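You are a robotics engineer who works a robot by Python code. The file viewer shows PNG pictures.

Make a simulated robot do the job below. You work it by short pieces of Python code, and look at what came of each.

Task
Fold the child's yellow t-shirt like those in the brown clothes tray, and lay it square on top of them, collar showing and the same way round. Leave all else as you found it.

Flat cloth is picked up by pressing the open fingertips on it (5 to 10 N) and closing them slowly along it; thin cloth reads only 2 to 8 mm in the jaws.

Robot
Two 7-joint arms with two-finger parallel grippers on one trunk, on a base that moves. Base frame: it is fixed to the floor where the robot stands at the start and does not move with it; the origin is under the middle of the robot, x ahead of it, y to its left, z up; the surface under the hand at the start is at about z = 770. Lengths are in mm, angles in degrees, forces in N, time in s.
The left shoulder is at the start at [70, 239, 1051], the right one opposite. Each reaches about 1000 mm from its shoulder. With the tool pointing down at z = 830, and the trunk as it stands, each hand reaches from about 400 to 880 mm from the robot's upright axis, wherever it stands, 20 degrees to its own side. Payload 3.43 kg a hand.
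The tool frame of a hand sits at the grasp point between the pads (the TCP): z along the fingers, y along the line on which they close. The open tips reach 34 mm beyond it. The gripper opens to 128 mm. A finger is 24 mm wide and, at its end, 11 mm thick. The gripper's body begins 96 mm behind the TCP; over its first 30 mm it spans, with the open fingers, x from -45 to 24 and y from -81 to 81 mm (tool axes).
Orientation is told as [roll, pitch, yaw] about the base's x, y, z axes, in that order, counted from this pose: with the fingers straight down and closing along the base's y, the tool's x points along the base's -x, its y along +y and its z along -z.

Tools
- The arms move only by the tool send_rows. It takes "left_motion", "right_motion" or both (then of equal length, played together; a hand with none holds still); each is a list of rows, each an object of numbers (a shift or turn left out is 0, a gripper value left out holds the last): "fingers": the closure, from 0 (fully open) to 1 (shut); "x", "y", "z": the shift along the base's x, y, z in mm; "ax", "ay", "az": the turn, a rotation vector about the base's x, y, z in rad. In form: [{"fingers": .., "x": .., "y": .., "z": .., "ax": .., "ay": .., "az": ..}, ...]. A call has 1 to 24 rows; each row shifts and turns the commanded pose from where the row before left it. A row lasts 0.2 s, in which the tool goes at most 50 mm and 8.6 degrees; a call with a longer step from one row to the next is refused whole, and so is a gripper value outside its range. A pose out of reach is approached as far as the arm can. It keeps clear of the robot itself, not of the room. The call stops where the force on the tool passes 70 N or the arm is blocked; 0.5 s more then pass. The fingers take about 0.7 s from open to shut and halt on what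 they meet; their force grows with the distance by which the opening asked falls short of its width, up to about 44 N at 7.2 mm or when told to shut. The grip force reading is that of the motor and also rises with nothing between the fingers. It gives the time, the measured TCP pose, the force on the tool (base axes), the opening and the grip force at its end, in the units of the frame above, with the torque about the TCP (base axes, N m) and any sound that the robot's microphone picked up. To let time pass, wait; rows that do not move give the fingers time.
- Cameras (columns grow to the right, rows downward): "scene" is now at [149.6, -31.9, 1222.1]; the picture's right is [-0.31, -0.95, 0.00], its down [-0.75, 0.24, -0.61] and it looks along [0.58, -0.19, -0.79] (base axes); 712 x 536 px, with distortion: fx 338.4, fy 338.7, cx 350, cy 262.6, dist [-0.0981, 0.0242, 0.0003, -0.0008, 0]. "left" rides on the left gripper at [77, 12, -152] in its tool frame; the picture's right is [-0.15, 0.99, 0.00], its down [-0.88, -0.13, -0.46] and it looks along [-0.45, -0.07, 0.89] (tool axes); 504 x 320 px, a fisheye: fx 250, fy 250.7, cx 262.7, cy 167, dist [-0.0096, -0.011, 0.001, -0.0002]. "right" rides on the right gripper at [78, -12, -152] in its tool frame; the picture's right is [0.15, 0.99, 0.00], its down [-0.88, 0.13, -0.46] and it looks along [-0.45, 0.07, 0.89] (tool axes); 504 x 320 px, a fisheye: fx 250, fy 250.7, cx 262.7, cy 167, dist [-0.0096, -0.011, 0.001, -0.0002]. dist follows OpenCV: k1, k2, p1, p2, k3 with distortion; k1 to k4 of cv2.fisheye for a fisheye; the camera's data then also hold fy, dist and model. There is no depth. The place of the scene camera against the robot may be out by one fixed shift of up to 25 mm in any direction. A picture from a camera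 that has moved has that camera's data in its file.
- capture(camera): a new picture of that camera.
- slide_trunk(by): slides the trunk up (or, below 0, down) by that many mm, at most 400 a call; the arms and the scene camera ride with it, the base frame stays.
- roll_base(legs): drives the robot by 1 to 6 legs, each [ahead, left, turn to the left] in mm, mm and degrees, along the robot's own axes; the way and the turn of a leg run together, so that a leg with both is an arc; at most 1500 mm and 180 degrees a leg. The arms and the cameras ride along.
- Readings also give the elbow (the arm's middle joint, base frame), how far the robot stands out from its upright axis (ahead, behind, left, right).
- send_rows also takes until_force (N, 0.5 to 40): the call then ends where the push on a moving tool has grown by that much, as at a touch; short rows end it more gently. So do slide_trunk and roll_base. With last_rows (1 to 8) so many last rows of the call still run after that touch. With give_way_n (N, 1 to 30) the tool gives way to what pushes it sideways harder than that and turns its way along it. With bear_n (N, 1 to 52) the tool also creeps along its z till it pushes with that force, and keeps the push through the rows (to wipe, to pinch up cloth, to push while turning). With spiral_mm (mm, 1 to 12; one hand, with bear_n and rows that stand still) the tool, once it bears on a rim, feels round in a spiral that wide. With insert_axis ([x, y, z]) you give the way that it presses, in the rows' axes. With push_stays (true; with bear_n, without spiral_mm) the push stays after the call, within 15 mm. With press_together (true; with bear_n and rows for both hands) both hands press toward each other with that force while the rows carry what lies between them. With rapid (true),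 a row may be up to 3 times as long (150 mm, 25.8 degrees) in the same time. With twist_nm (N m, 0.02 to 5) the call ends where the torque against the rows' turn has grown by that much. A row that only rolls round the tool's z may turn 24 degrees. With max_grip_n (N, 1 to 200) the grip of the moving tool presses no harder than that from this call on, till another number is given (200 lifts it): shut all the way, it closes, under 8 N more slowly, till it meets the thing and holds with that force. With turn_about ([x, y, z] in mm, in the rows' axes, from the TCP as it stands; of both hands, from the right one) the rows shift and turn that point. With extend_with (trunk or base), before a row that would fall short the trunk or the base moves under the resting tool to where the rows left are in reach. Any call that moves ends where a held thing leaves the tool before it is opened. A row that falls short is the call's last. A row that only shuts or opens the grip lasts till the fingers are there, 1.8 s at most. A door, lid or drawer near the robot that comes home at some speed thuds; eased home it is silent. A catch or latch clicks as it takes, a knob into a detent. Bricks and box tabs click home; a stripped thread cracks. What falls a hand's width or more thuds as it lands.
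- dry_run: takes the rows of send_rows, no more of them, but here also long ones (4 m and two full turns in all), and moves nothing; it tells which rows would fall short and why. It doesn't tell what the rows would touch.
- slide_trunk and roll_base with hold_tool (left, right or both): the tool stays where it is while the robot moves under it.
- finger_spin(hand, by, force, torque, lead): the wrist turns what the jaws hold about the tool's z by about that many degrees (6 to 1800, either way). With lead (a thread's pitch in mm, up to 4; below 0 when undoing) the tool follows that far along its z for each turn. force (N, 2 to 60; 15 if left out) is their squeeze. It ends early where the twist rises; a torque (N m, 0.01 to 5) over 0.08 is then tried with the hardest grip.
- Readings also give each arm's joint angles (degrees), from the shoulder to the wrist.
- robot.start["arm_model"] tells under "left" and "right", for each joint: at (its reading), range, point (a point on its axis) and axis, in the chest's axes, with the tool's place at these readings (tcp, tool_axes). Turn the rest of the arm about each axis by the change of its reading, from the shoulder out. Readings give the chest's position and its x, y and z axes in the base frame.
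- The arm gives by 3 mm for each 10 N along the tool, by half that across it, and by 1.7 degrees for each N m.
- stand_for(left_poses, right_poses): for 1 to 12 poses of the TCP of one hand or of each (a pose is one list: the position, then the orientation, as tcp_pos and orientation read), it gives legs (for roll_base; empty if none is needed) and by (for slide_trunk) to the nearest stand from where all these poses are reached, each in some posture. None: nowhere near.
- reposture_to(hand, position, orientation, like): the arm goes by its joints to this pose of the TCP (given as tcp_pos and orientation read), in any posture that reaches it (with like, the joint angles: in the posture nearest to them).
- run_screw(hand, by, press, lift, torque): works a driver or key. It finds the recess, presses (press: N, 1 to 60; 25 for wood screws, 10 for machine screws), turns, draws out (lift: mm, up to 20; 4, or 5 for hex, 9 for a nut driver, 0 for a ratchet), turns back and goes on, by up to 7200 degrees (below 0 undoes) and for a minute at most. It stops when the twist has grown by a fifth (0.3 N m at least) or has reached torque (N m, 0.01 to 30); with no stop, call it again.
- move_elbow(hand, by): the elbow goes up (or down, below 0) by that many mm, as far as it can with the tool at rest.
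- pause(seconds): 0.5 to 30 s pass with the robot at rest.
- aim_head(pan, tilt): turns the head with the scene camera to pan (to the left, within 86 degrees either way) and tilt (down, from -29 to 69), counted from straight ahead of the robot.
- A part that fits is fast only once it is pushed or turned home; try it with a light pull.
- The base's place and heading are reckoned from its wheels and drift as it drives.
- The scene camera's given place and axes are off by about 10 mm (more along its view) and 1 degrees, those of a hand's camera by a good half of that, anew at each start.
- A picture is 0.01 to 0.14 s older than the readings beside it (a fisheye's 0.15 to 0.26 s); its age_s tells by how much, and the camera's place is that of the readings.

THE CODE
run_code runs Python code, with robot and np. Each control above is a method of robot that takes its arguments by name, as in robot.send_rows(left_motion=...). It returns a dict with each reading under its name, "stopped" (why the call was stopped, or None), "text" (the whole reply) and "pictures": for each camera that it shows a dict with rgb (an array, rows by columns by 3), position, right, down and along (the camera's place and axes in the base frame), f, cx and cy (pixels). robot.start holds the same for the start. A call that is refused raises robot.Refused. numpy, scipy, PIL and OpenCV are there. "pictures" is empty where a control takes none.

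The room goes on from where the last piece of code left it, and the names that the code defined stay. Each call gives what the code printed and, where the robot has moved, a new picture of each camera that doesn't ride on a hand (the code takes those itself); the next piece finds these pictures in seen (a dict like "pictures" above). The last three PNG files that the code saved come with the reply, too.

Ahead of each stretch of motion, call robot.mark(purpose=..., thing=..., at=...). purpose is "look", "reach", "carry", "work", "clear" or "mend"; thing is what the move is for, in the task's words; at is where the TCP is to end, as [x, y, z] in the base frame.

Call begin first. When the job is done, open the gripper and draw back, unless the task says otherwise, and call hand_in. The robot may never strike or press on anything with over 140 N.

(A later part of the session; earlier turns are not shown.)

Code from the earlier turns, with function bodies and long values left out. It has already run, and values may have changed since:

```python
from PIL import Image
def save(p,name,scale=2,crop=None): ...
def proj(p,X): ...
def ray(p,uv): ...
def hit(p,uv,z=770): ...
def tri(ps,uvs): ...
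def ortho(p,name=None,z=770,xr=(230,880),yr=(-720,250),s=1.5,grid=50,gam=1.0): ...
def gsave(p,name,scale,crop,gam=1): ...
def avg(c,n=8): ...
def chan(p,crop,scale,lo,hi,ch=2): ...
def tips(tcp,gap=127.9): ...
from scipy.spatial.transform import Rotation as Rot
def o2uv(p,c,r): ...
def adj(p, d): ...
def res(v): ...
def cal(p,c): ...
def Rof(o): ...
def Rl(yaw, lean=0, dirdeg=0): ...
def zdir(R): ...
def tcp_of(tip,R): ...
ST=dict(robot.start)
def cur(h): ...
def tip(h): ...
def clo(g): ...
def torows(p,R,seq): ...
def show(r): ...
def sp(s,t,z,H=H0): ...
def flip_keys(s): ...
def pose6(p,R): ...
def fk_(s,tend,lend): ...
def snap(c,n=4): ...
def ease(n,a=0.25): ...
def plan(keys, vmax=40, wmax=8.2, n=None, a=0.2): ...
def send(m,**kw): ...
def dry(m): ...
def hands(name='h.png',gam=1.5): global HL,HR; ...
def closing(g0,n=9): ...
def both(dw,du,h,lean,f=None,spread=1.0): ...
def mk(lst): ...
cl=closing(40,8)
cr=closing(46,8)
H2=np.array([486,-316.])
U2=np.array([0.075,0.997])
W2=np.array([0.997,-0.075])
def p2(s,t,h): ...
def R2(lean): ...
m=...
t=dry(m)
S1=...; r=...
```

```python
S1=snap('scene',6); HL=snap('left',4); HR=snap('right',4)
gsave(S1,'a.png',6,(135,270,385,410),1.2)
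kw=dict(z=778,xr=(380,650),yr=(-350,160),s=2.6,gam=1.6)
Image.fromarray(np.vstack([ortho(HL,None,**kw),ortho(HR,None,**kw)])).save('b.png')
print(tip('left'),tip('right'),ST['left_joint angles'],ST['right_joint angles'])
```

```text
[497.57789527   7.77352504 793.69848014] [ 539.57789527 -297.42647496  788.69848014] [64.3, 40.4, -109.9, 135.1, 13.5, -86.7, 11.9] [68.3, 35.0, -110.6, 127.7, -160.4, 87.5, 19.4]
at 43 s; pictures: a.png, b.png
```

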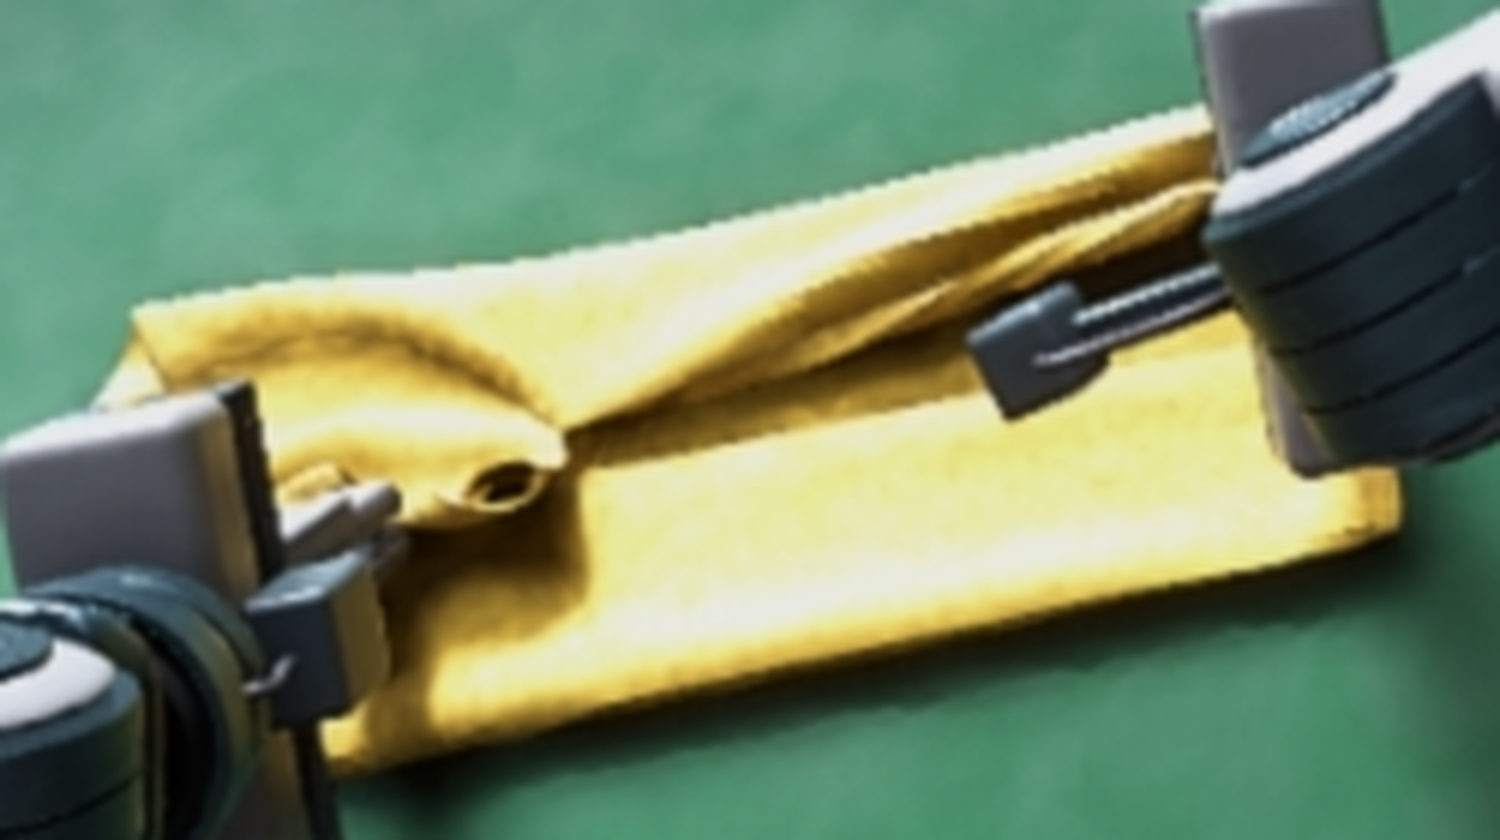

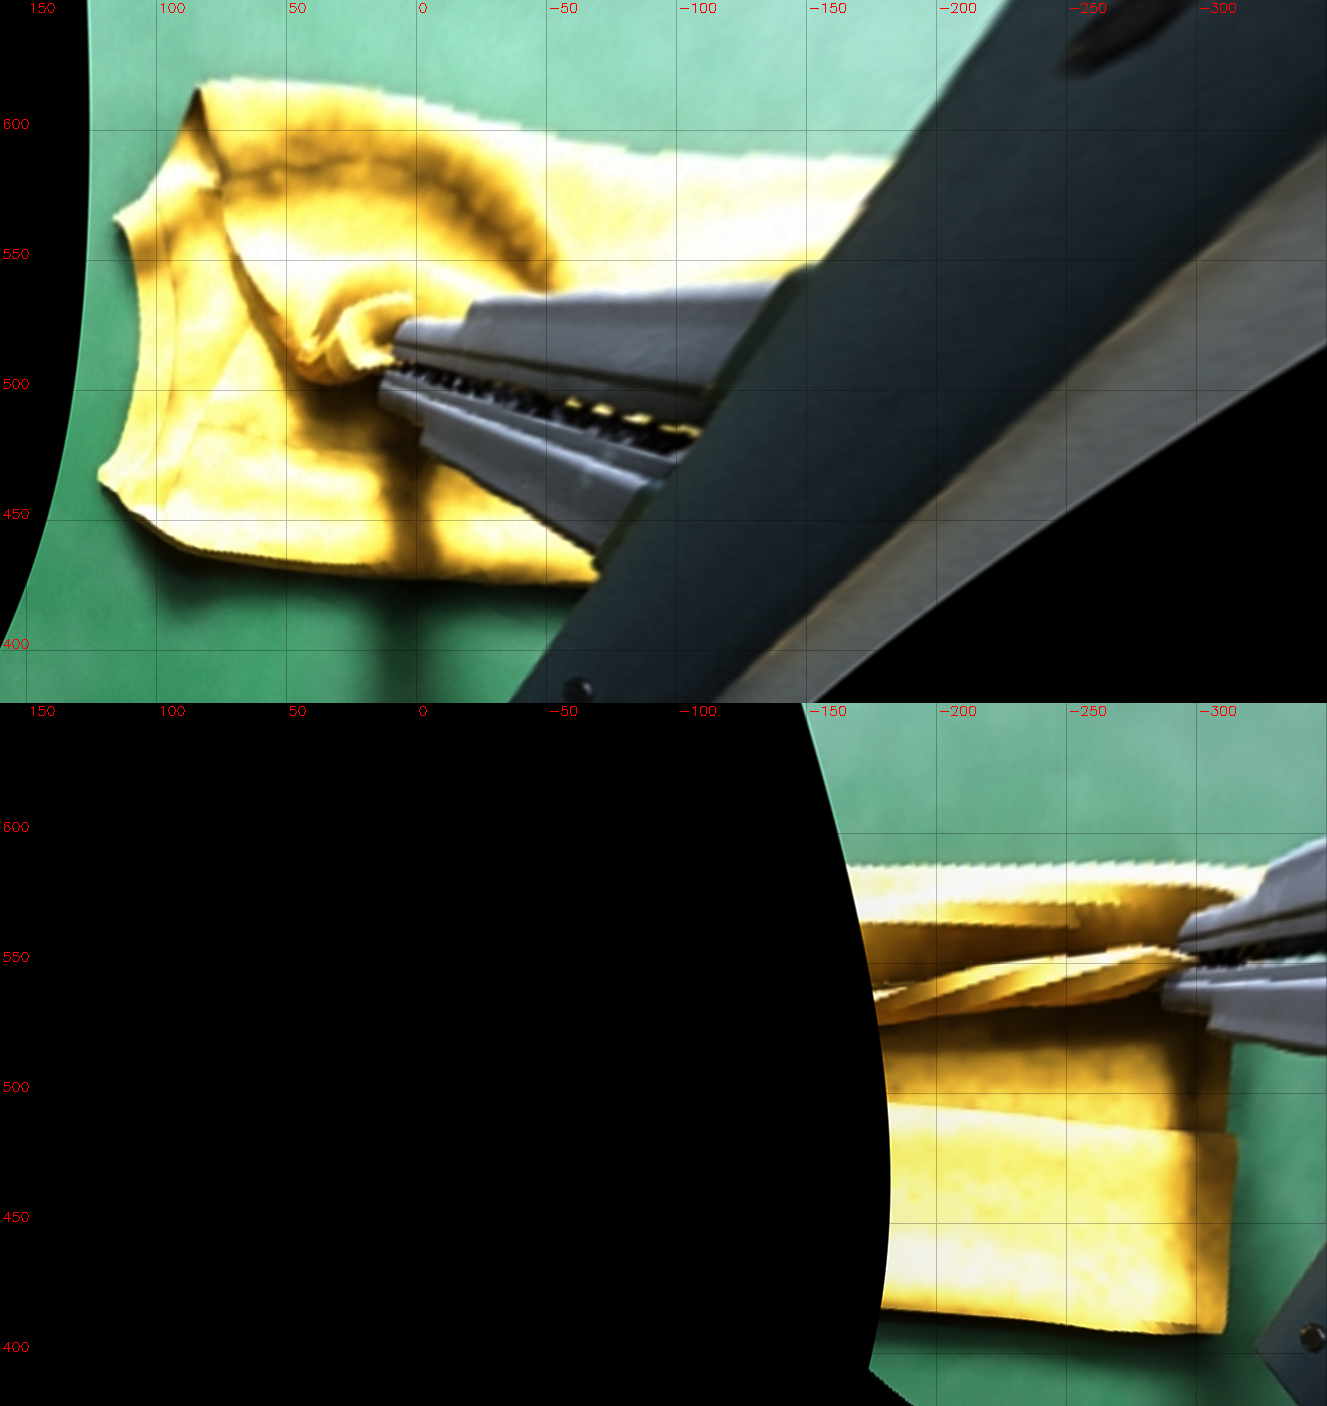

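```python
robot.mark(purpose="clear",thing="yellow t-shirt",at=[455,10,880])
m=plan({'left':[(p2(324,-18,24),R2(36),clo(18)),(p2(324,-44,31),R2(34),clo(22)),(p2(326,-52,52),R2(26),None),(p2(335,-40,85),R2(14),clo(36))],
        'right':[(p2(22,45,19),R2(36),clo(18)),(p2(22,19,25),R2(34),clo(22)),(p2(22,10,48),R2(26),None),(p2(22,10,85),R2(14),clo(36))]},vmax=14)
t=dry(m)
if 'every row' in t:
    r=send(m); hands(); S1=snap('scene'); ortho(S1,'a.png',z=778,xr=(370,700),yr=(-350,160),s=2.6,gam=1.6)
```

```text
8 rows: every row is in reach
time 45.0; left_tcp_pos [464.1, 22.1, 888.5]; left_orientation [13.9, -0.1, -94.4]; left_ft_force [-0.6, 0.1, 0.1]; left_finger_gap 34.6; left_grip_force 0.0; right_tcp_pos [489.2, -294.1, 889.0]; right_orientation [14.0, 0.0, -94.4]; right_ft_force [-0.1, 0.8, -0.8]; right_finger_gap 35.0; right_grip_force 0.1; stopped None;
at 45 s; pictures: scene, h.png, a.png
```

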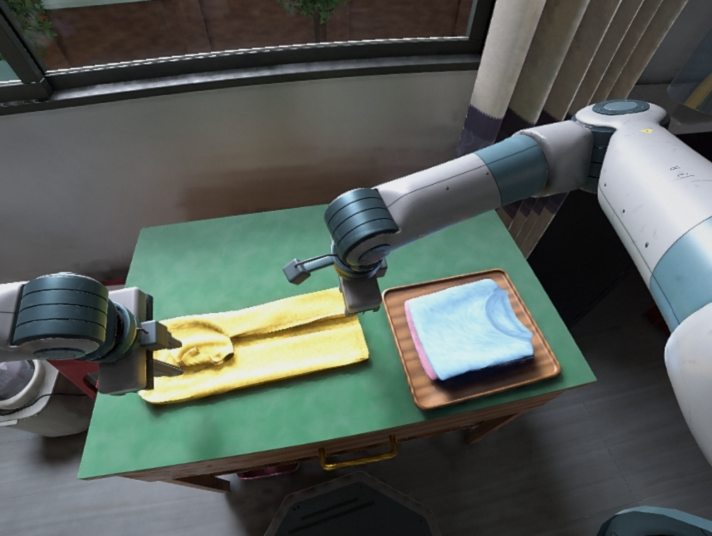

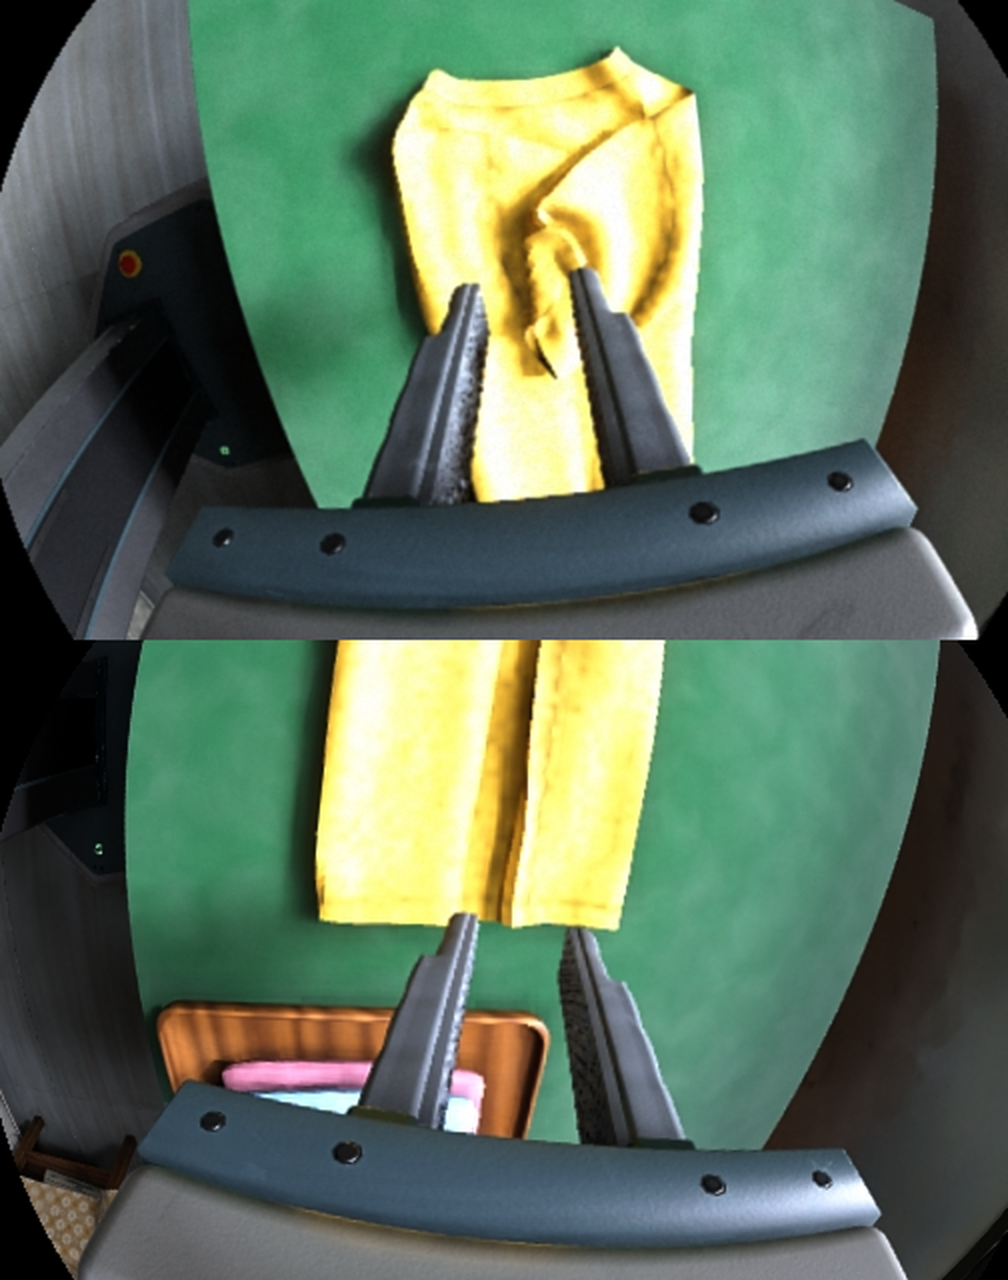

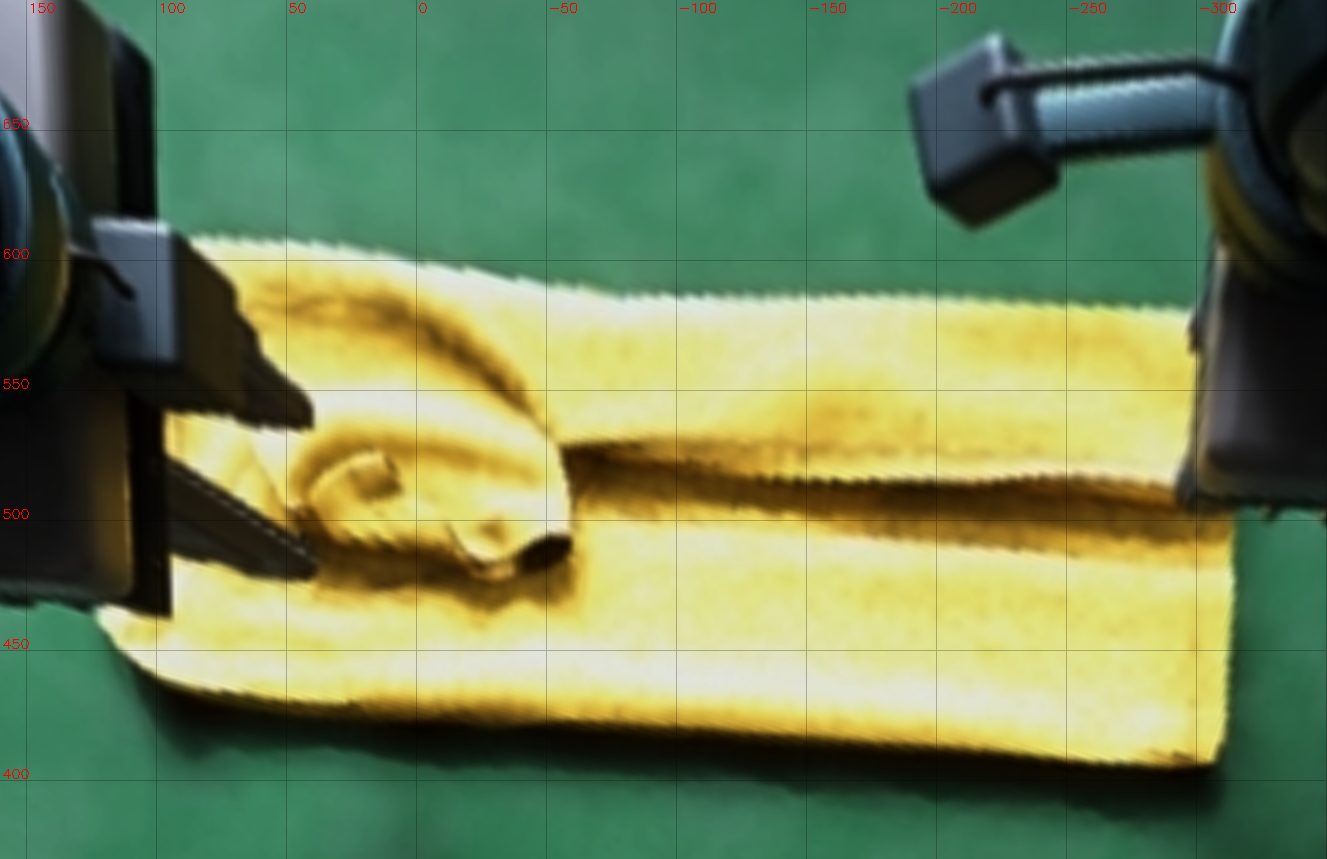

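```python
S1=snap('scene',6); HL=snap('left',4); HR=snap('right',4)
kw=dict(z=778,xr=(380,650),yr=(-350,160),s=2.6,gam=1.8)
Image.fromarray(np.vstack([ortho(HL,None,**kw),ortho(HR,None,**kw)])).save('b.png')
H3=np.array([491,-314.]); 
def p3(s,t,h): return np.r_[H3+s*U2+t*W2,771+h]
def RR3(h,lean,v=5,ang=-4.3):
    # lean>0: fingers point toward -y (hem side); v: hands lean apart
    if h=='left': R=Rl(ang-180,v,ang+180)
    else: R=Rl(ang,v,ang)
    a=np.radians(ang-90); ax=np.array([np.sin(a),-np.cos(a),0])
    return Rot.from_rotvec(ax*np.radians(lean))*R
def pair(s,h,lean,f=None,hw=62,v=5): return (p3(s,hw,h),RR3('left',lean,v),f),(p3(s,-hw,h),RR3('right',lean,v),f)
g=clo(41)
appr=[((p3(150,62,75),Rl(-165,3,-4),None),(p3(25,-55,70),Rl(-20,5,-4),None)),pair(30,32,0,g)]
fold=[pair(30,3,0),pair(50,70,0),pair(120,135,0),pair(200,148,6),pair(290,105,16),pair(335,32,28)]
t=dry(plan(mk(appr)))
t=dry(plan(mk(appr+fold+[pair(375,40,28),pair(380,80,15)])))
```

```text
14 rows: every row is in reach
34 rows: right hand would fall short: row 15, 16 (row 15: the arm would meet the robot's body; short by 45.0 mm and 3.0 degrees; no clear posture reaches the last pose from here; it does with the base -71.0 mm ahead and 71.0 to the left and the trunk moved by -150.0; with extend_with the robot looks for a place from which the rows are in reach)
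at 45 s; pictures: scene, b.png
```

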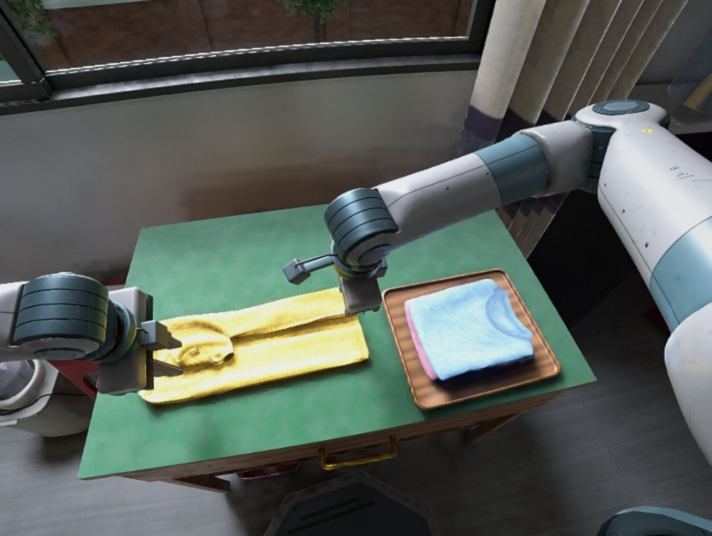

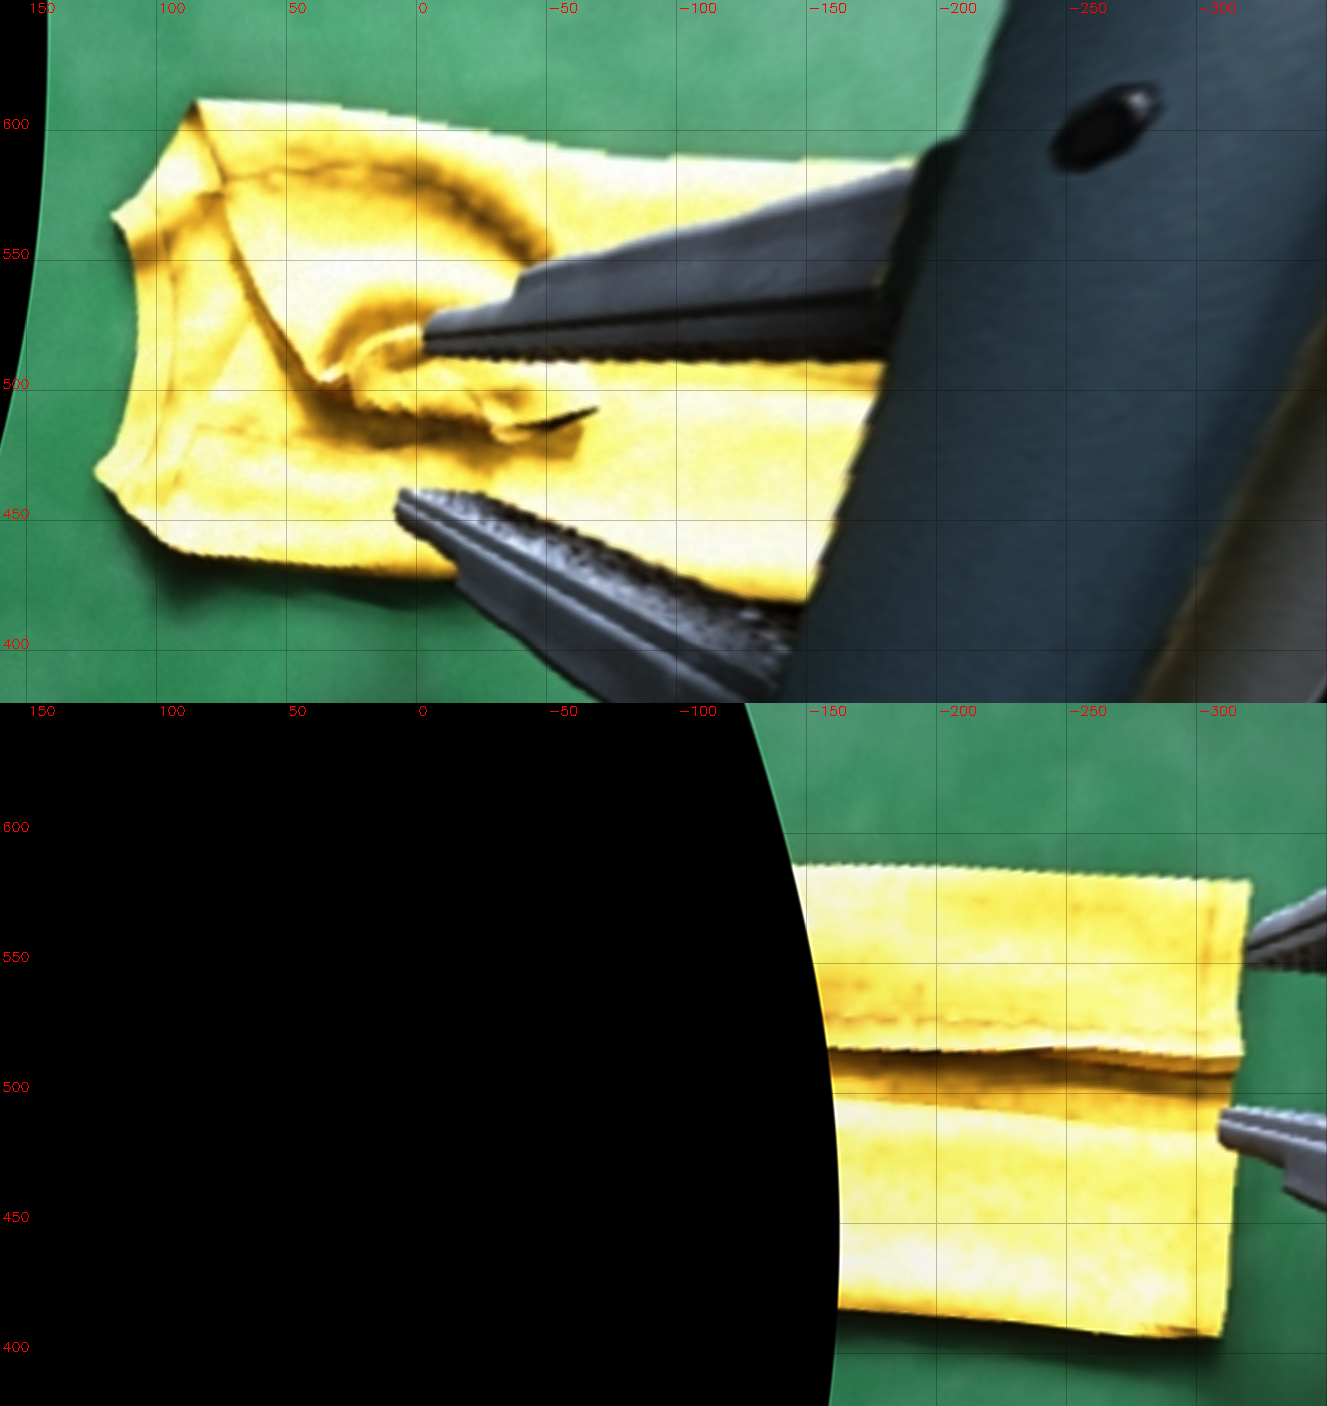

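```python
def emul(keysL,keysR,dx=0,dy=0,dth=0,dz=0,verbose=False):
    bx,by,bh=ST['robot x, y, heading']; b=np.array([bx,by,0.]); Q=Rot.from_euler('z',-dth,degrees=True)
    def tr(ks):
        return [(Q.apply(tcp_of(p,R)-b-np.array([dx,dy,0]))+b-np.array([0,0,dz]),Q*R,None) for p,R,f in ks]
    t=robot.dry_run(left_motion=torows(*cur('left'),tr(keysL)),right_motion=torows(*cur('right'),tr(keysR)))['text']
    import re
    return 'OK' if 'every row' in t else ' | '.join(re.sub(r'; (the last|no clear|another|with ext).*','',l).replace(' hand would fall short','') for l in t.split('\n'))
Hb=np.array([404,-408.]); Ub=np.array([0.035,0.9994]); Wb=np.array([0.9994,-0.035])
def pairb(s,z,lean,f=None,hw=60,v=5):
    return (np.r_[Hb+s*Ub+hw*Wb,z],RR3('left',lean,v,-2),f),(np.r_[Hb+s*Ub-hw*Wb,z],RR3('right',lean,v,-2),f)
def s3(le): return appr+[pair(30,3,0),pair(50,70,0),pair(120,135,0),pair(200,148,0.2*le),pair(290,105,0.6*le),pair(335,32,le),pair(370,40,le),pair(370,80,le*.4)]
def s4(le): return appr+[pair(195,5,0,hw=60),pair(230,130,0,hw=60),pair(150,250,8,hw=60),pairb(-100,1025,15),pairb(-240,1020,20),pairb(-130,925,le*.9),pairb(-30,835,le),pairb(0,890,le*.7)]
def E(lst,**k): return emul([a for a,b in lst],[b for a,b in lst],**k)
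for le in (10,18):
    print('s3',le,E(s3(le)))
for k in [dict(),dict(dx=-60),dict(dx=-60,dy=60),dict(dx=-100,dy=50),dict(dx=-60,dz=-100),dict(dz=-100),dict(dx=-60,dy=-100),dict(dx=-80,dy=-200)]:
    print(k); print('   s3',E(s3(25),**k)); print('   s4',E(s4(30),**k))
```

```text
s3 10 OK
s3 18 right: row 9 (row 9: the arm would meet the robot's body; short by 5.0 mm and 0.0 degrees
{}
   s3 right: row 8, 9 (row 8: the arm would meet the robot's body; short by 4.0 mm and 0.0 degrees
   s4 left: row 7, 8 (row 7: joint 2 at its end (1 is at the shoulder); short by 132.0 mm and 4.0 degrees | right: row 6, 7, 8, 9, 10 (row 6: joint 4 at its end (1 is at the shoulder); short by 157.0 mm and 3.0 degrees
{'dx': -60}
   s3 right: row 8, 9, 10 (row 8: joint 2 at its end (1 is at the shoulder); short by 7.0 mm and 1.0 degrees
   s4 left: row 6, 7, 8 (row 6: joint 2 at its end (1 is at the shoulder); short by 9.0 mm and 0.0 degrees
{'dx': -60, 'dy': 60}
   s3 OK
   s4 left: row 6, 7, 8, 9 (row 6: joint 2 at its end (1 is at the shoulder); short by 87.0 mm and 2.0 degrees
{'dx': -100, 'dy': 50}
   s3 left: row 2, 3 (row 2: joint 2 at its end (1 is at the shoulder); short by 4.0 mm and 1.0 degrees | right: row 9 (row 9: the arm would meet the robot's body; short by 3.0 mm and 0.0 degrees
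   s4 left: row 2, 6, 7, 8, 9 (row 2: joint 2 at its end (1 is at the shoulder); short by 4.0 mm and 1.0 degrees
{'dx': -60, 'dz': -100}
   s3 right: row 9 (row 9: joint 2 at its end (1 is at the shoulder); short by 30.0 mm and 0.0 degrees
   s4 left: row 6, 7, 8 (row 6: joint 2 at its end (1 is at the shoulder); short by 18.0 mm and 0.0 degrees
{'dz': -100}
   s3 right: row 9 (row 9: joint 2, 6 at its end (1 is at the shoulder); short by 24.0 mm and 0.0 degrees
   s4 left: row 7, 8 (row 7: joint 2 at its end (1 is at the shoulder); short by 137.0 mm and 5.0 degrees | right: row 6, 7, 8, 9, 10 (row 6: joint 4 at its end (1 is at the shoulder); short by 95.0 mm and 2.0 degrees
{'dx': -60, 'dy': -100}
   s3 right: row 7, 8, 9, 10 (row 7: joint 2 at its end (1 is at the shoulder); short by 4.0 mm and 0.0 degrees
   s4 left: row 7 (row 7: joint 2 at its end (1 is at the shoulder); short by 27.0 mm and 1.0 degrees | right: row 8 (row 8: joint 4 at its end (1 is at the shoulder); short by 125.0 mm and 6.0 degrees
{'dx': -80, 'dy': -200}
   s3 left: row 8, 9 (row 8: joint 7 at its end (1 is at the shoulder); short by 9.0 mm and 1.0 degrees | right: row 7, 8, 9, 10 (row 7: joint 2 at its end (1 is at the shoulder); short by 82.0 mm and 8.0 degrees
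   s4 OK
at 45 s; pictures: scene
```

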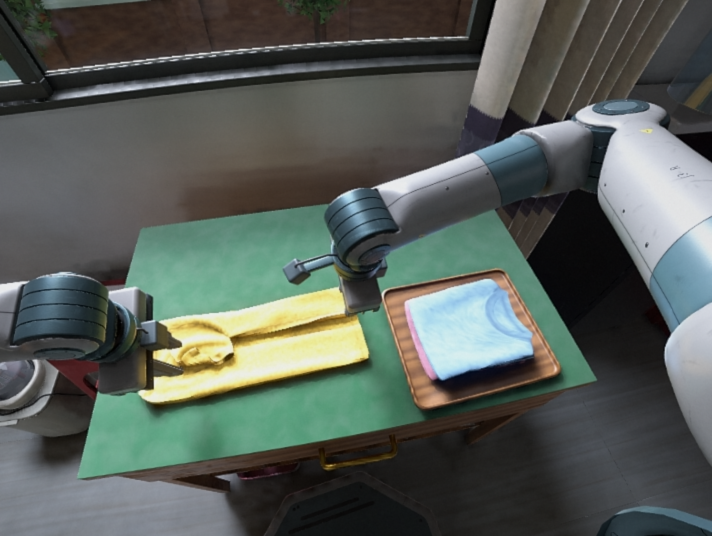

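```python
g=clo(39)
l,_=pair(28,30,0,g,v=4); _,rr=pair(24.5,30,0,g,v=4)
m=plan(mk([appr[0],(l,rr)])); t=dry(m)
if 'every row' in t:
    robot.mark(purpose="reach",thing="yellow t-shirt, hem corners",at=[555,-291,809])
    r=send(m); hands(); print(tip('left'),tip('right'),r['left_joint angles'],r['right_joint angles'])
    kw=dict(z=778,xr=(380,620),yr=(-380,-180),s=3,gam=2)
    Image.fromarray(np.hstack([ortho(HL,None,**kw),ortho(HR,None,**kw)])).save('a.png')
```

```text
14 rows: every row is in reach
time 48.3; left_tcp_pos [556.9, -292.0, 834.8]; left_orientation [-0.2, -4.0, 176.0]; left_ft_force [-0.6, 0.1, 0.1]; left_finger_gap 37.4; left_grip_force 0.1; right_tcp_pos [428.8, -285.5, 835.4]; right_orientation [0.0, -4.0, -4.3]; right_ft_force [0.7, 0.1, 0.5]; right_finger_gap 37.9; right_grip_force 0.0; stopped None; 
[ 554.54235055 -291.71616513  800.88302893] [ 431.16504403 -285.67782855  801.48282229] [79.6, -5.0, -104.1, 73.8, 87.1, -75.6, -103.9] [84.4, 32.6, -117.3, 129.2, -118.3, 71.5, -72.5]
at 48 s; pictures: scene, h.png, a.png
```

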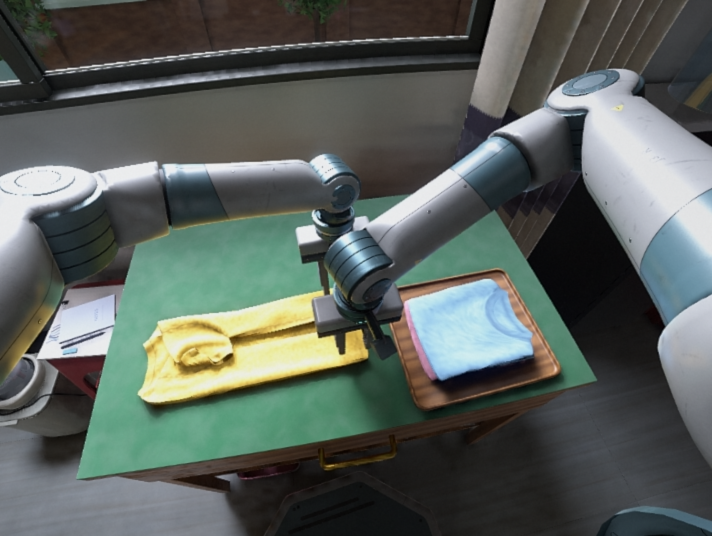

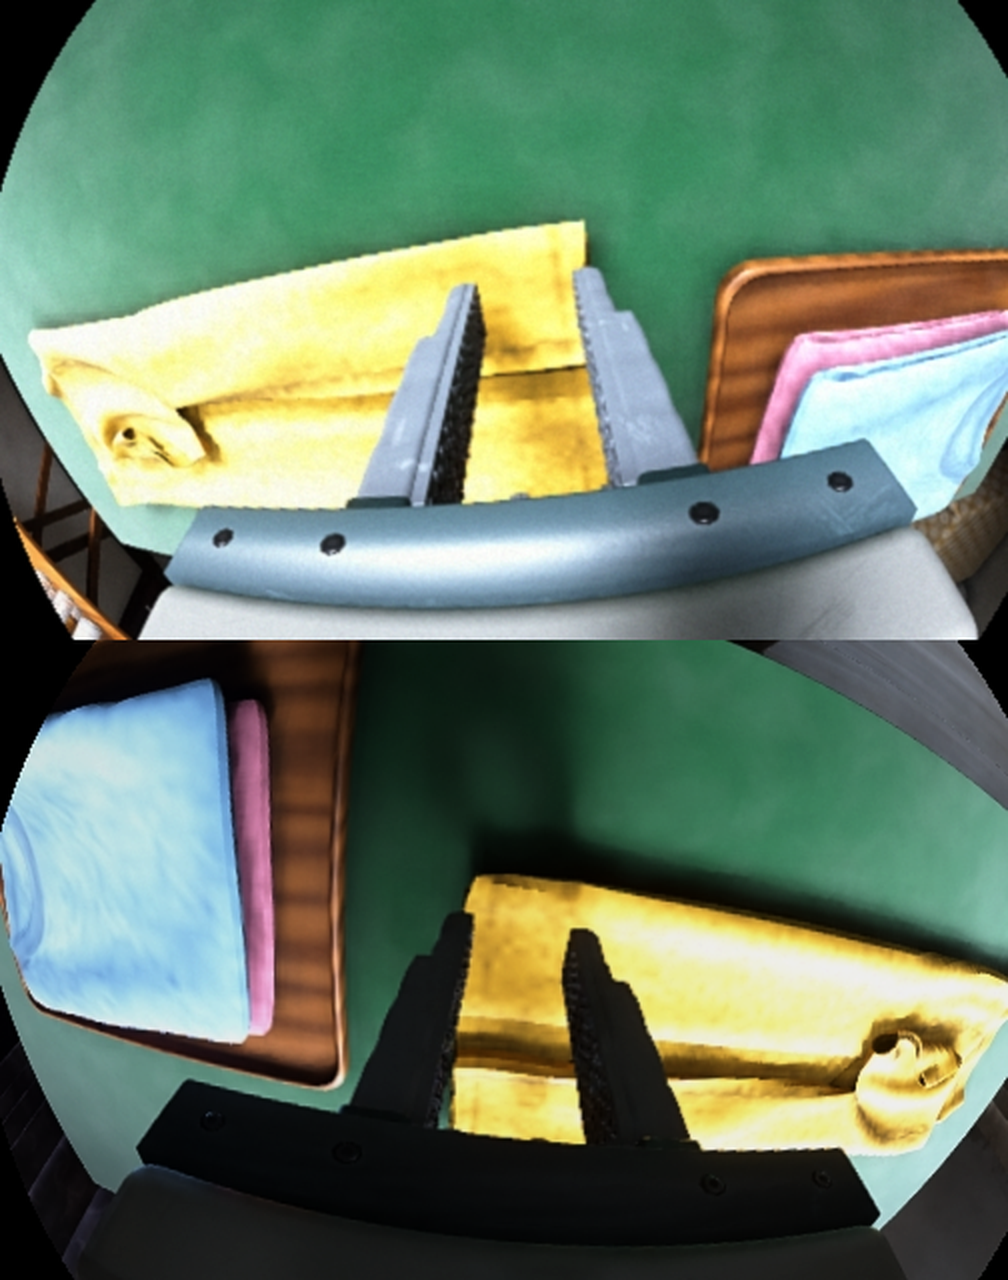

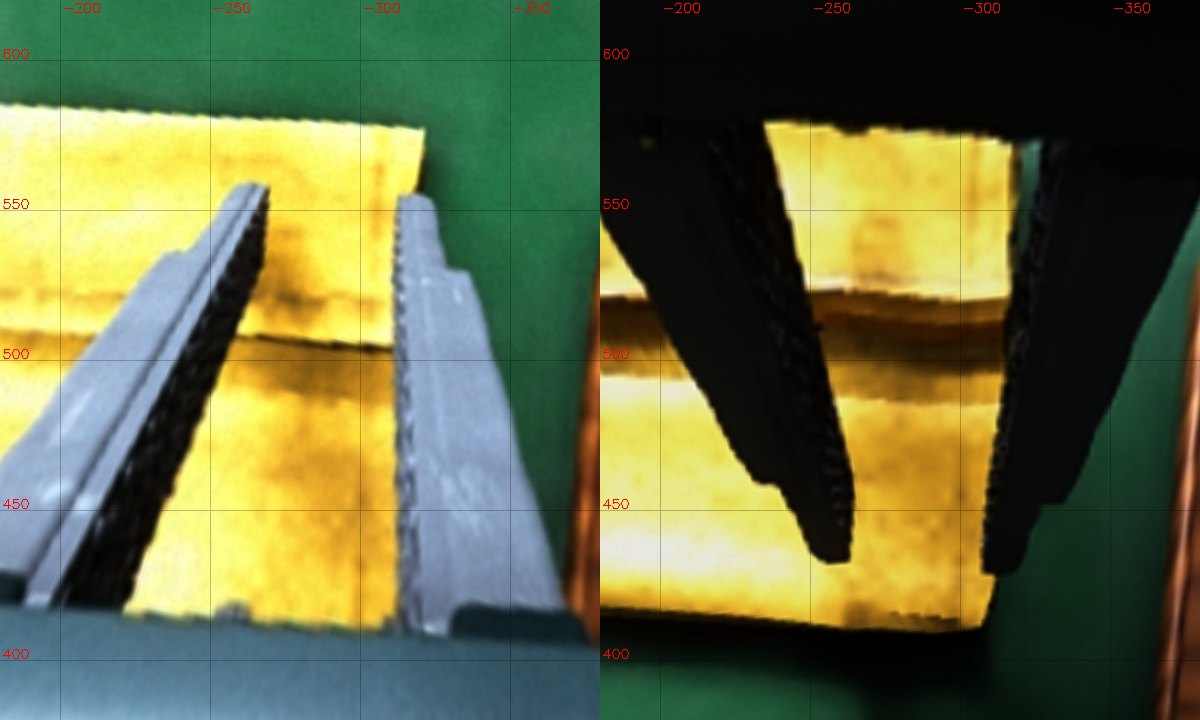

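```python
r=robot.send_rows(left_motion=[dict(x=-1,z=-14),dict(z=-7)],right_motion=[dict(x=0.5,y=1,z=-14),dict(z=-7.5)]); ST.update(r)
r=robot.send_rows(left_motion=[{}]*4,right_motion=[{}]*4,bear_n=8); ST.update(r); show(r)
if min(r['left_ft_force'][2],r['right_ft_force'][2])>5:
    r=robot.send_rows(left_motion=closing(37.4,8)+[{}],right_motion=closing(37.9,8)+[{}],bear_n=8); ST.update(r); show(r)
    if min(r['left_grip_force'],r['right_grip_force'])<30:
        r=robot.send_rows(left_motion=[dict(fingers=1.0)],right_motion=[dict(fingers=1.0)]); ST.update(r); show(r)
hands(gam=1.1); S1=snap('scene'); ortho(S1,'a.png',z=778,xr=(370,700),yr=(-350,160),s=2.6,gam=1.6); print(tip('left'),tip('right'))
```

```text
time 50.2; left_tcp_pos [555.6, -292.4, 809.2]; left_orientation [0.1, -3.7, 176.0]; left_ft_force [0.0, -0.4, 8.3]; left_finger_gap 37.4; left_grip_force 0.7; right_tcp_pos [429.0, -284.3, 808.9]; right_orientation [0.0, -4.1, -4.4]; right_ft_force [-0.3, -1.6, 8.6]; right_finger_gap 38.2; right_grip_force 0.0; stopped None; 
time 62.1; left_tcp_pos [555.8, -292.2, 809.4]; left_orientation [0.1, -4.1, 176.0]; left_ft_force [-0.5, 0.7, 7.6]; left_finger_gap 4.8; left_grip_force 6.8; right_tcp_pos [430.0, -284.7, 809.0]; right_orientation [-0.1, -4.1, -4.5]; right_ft_force [0.0, 0.5, 8.1]; right_finger_gap 6.7; right_grip_force 16.6; stopped None; 
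time 62.4; left_tcp_pos [555.8, -292.2, 809.4]; left_orientation [0.1, -4.1, 176.0]; left_ft_force [-0.3, 0.8, 7.6]; left_finger_gap 4.8; left_grip_force 6.6; right_tcp_pos [430.0, -284.7, 809.0]; right_orientation [-0.1, -4.1, -4.5]; right_ft_force [-0.1, 0.2, 7.8]; right_finger_gap 6.7; right_grip_force 16.5; stopped None; 
[ 553.37087274 -292.08962494  775.48706503] [ 432.41875987 -284.94988519  775.08706503]
at 62 s; pictures: scene, h.png, a.png
```

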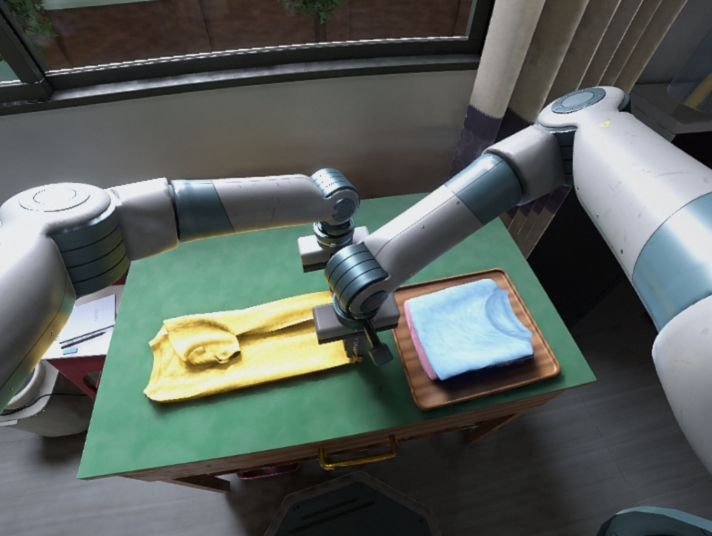

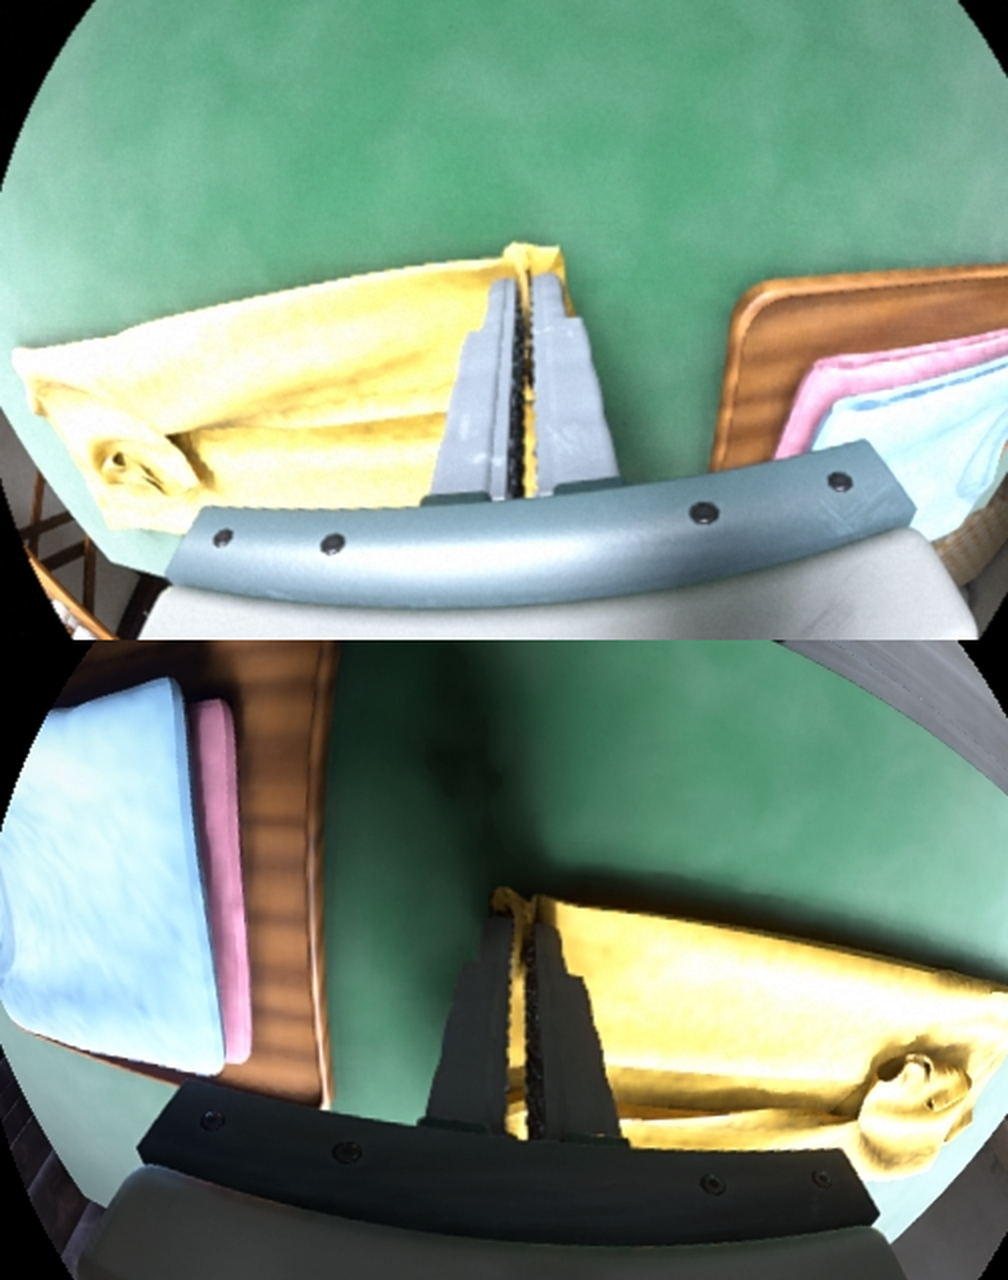

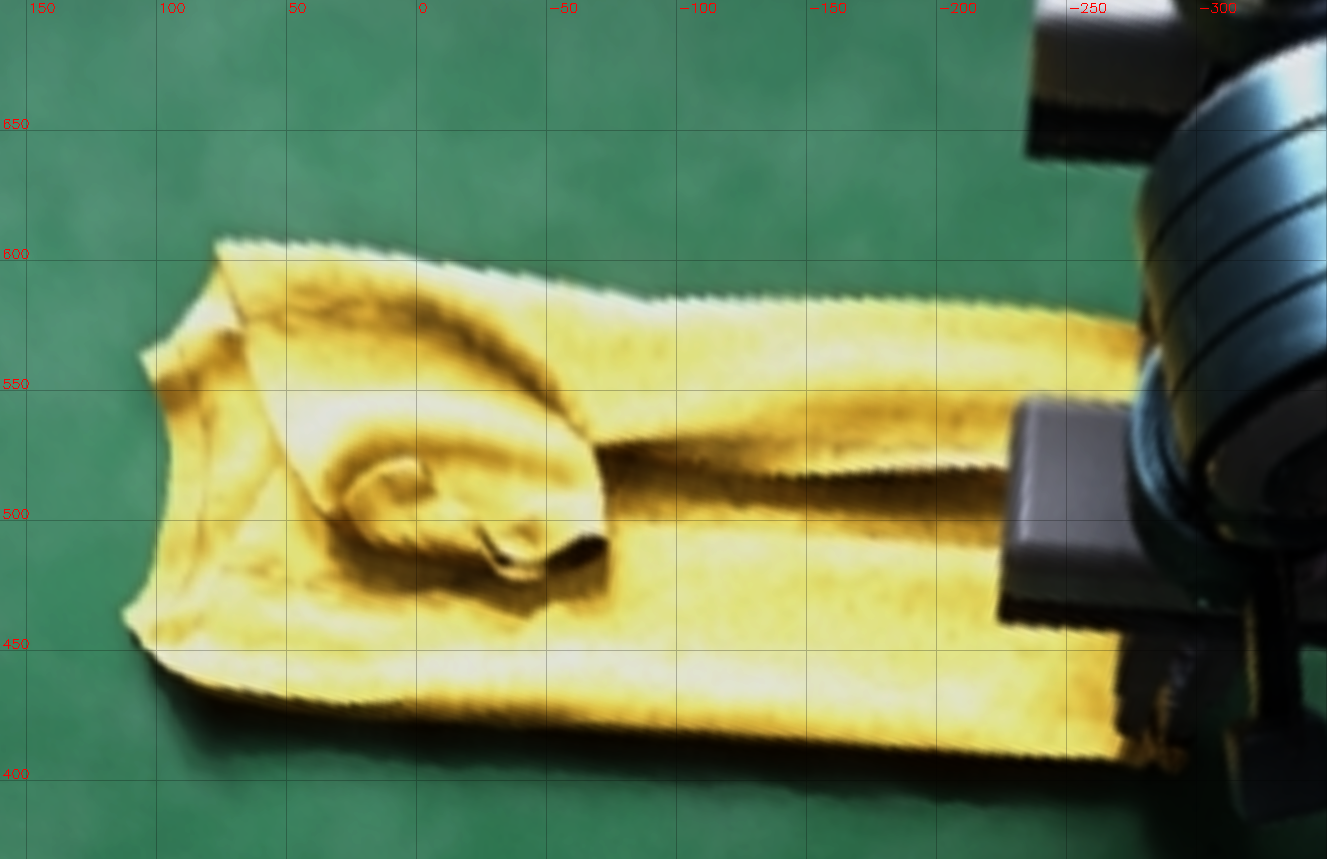

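```python
def pr(s,h,lean,f=None,hw=61.5):
    l,_=pair(s+1,h,lean,f,hw,4); _,rr=pair(s-1,h,lean,f,hw,4)
    return (l[0]-np.r_[W2*1,0],)+l[1:],(rr[0]+np.r_[W2*0.5,0],)+rr[1:]
t=dry(plan(mk([pr(27,14,0),pr(45,65,0),pr(105,130,0),pr(189,152,3),pr(275,122,8),pr(335,62,12),pr(352,27,14),pr(390,36,10),pr(390,75,5)]),vmax=30))
robot.mark(purpose="work",thing="yellow t-shirt: fold the hem up to the shoulders",at=[517,45,831])
r=robot.send_rows(left_motion=[dict(z=5,fingers=1.0),dict(z=4)],right_motion=[dict(z=5,fingers=1.0),dict(z=4)]); ST.update(r); show(r)
if min(r['left_grip_force'],r['right_grip_force'])>25:
    r=send(plan(mk([pr(45,65,0),pr(105,130,0),pr(175,151,2)]),vmax=28))
hands(gam=1.1); S1=snap('scene'); gsave(S1,'a.png',5,(125,200,425,420),1.0)
```

```text
20 rows: every row is in reach
time 63.9; left_tcp_pos [556.0, -292.2, 814.8]; left_orientation [0.0, -4.2, 176.1]; left_ft_force [-0.1, 0.4, 0.2]; left_finger_gap 2.9; left_grip_force 43.7; right_tcp_pos [429.5, -284.7, 814.6]; right_orientation [-0.1, -4.1, -4.5]; right_ft_force [0.3, 0.2, 0.3]; right_finger_gap 6.7; right_grip_force 16.2; stopped None;
at 64 s; pictures: scene, h.png, a.png
```

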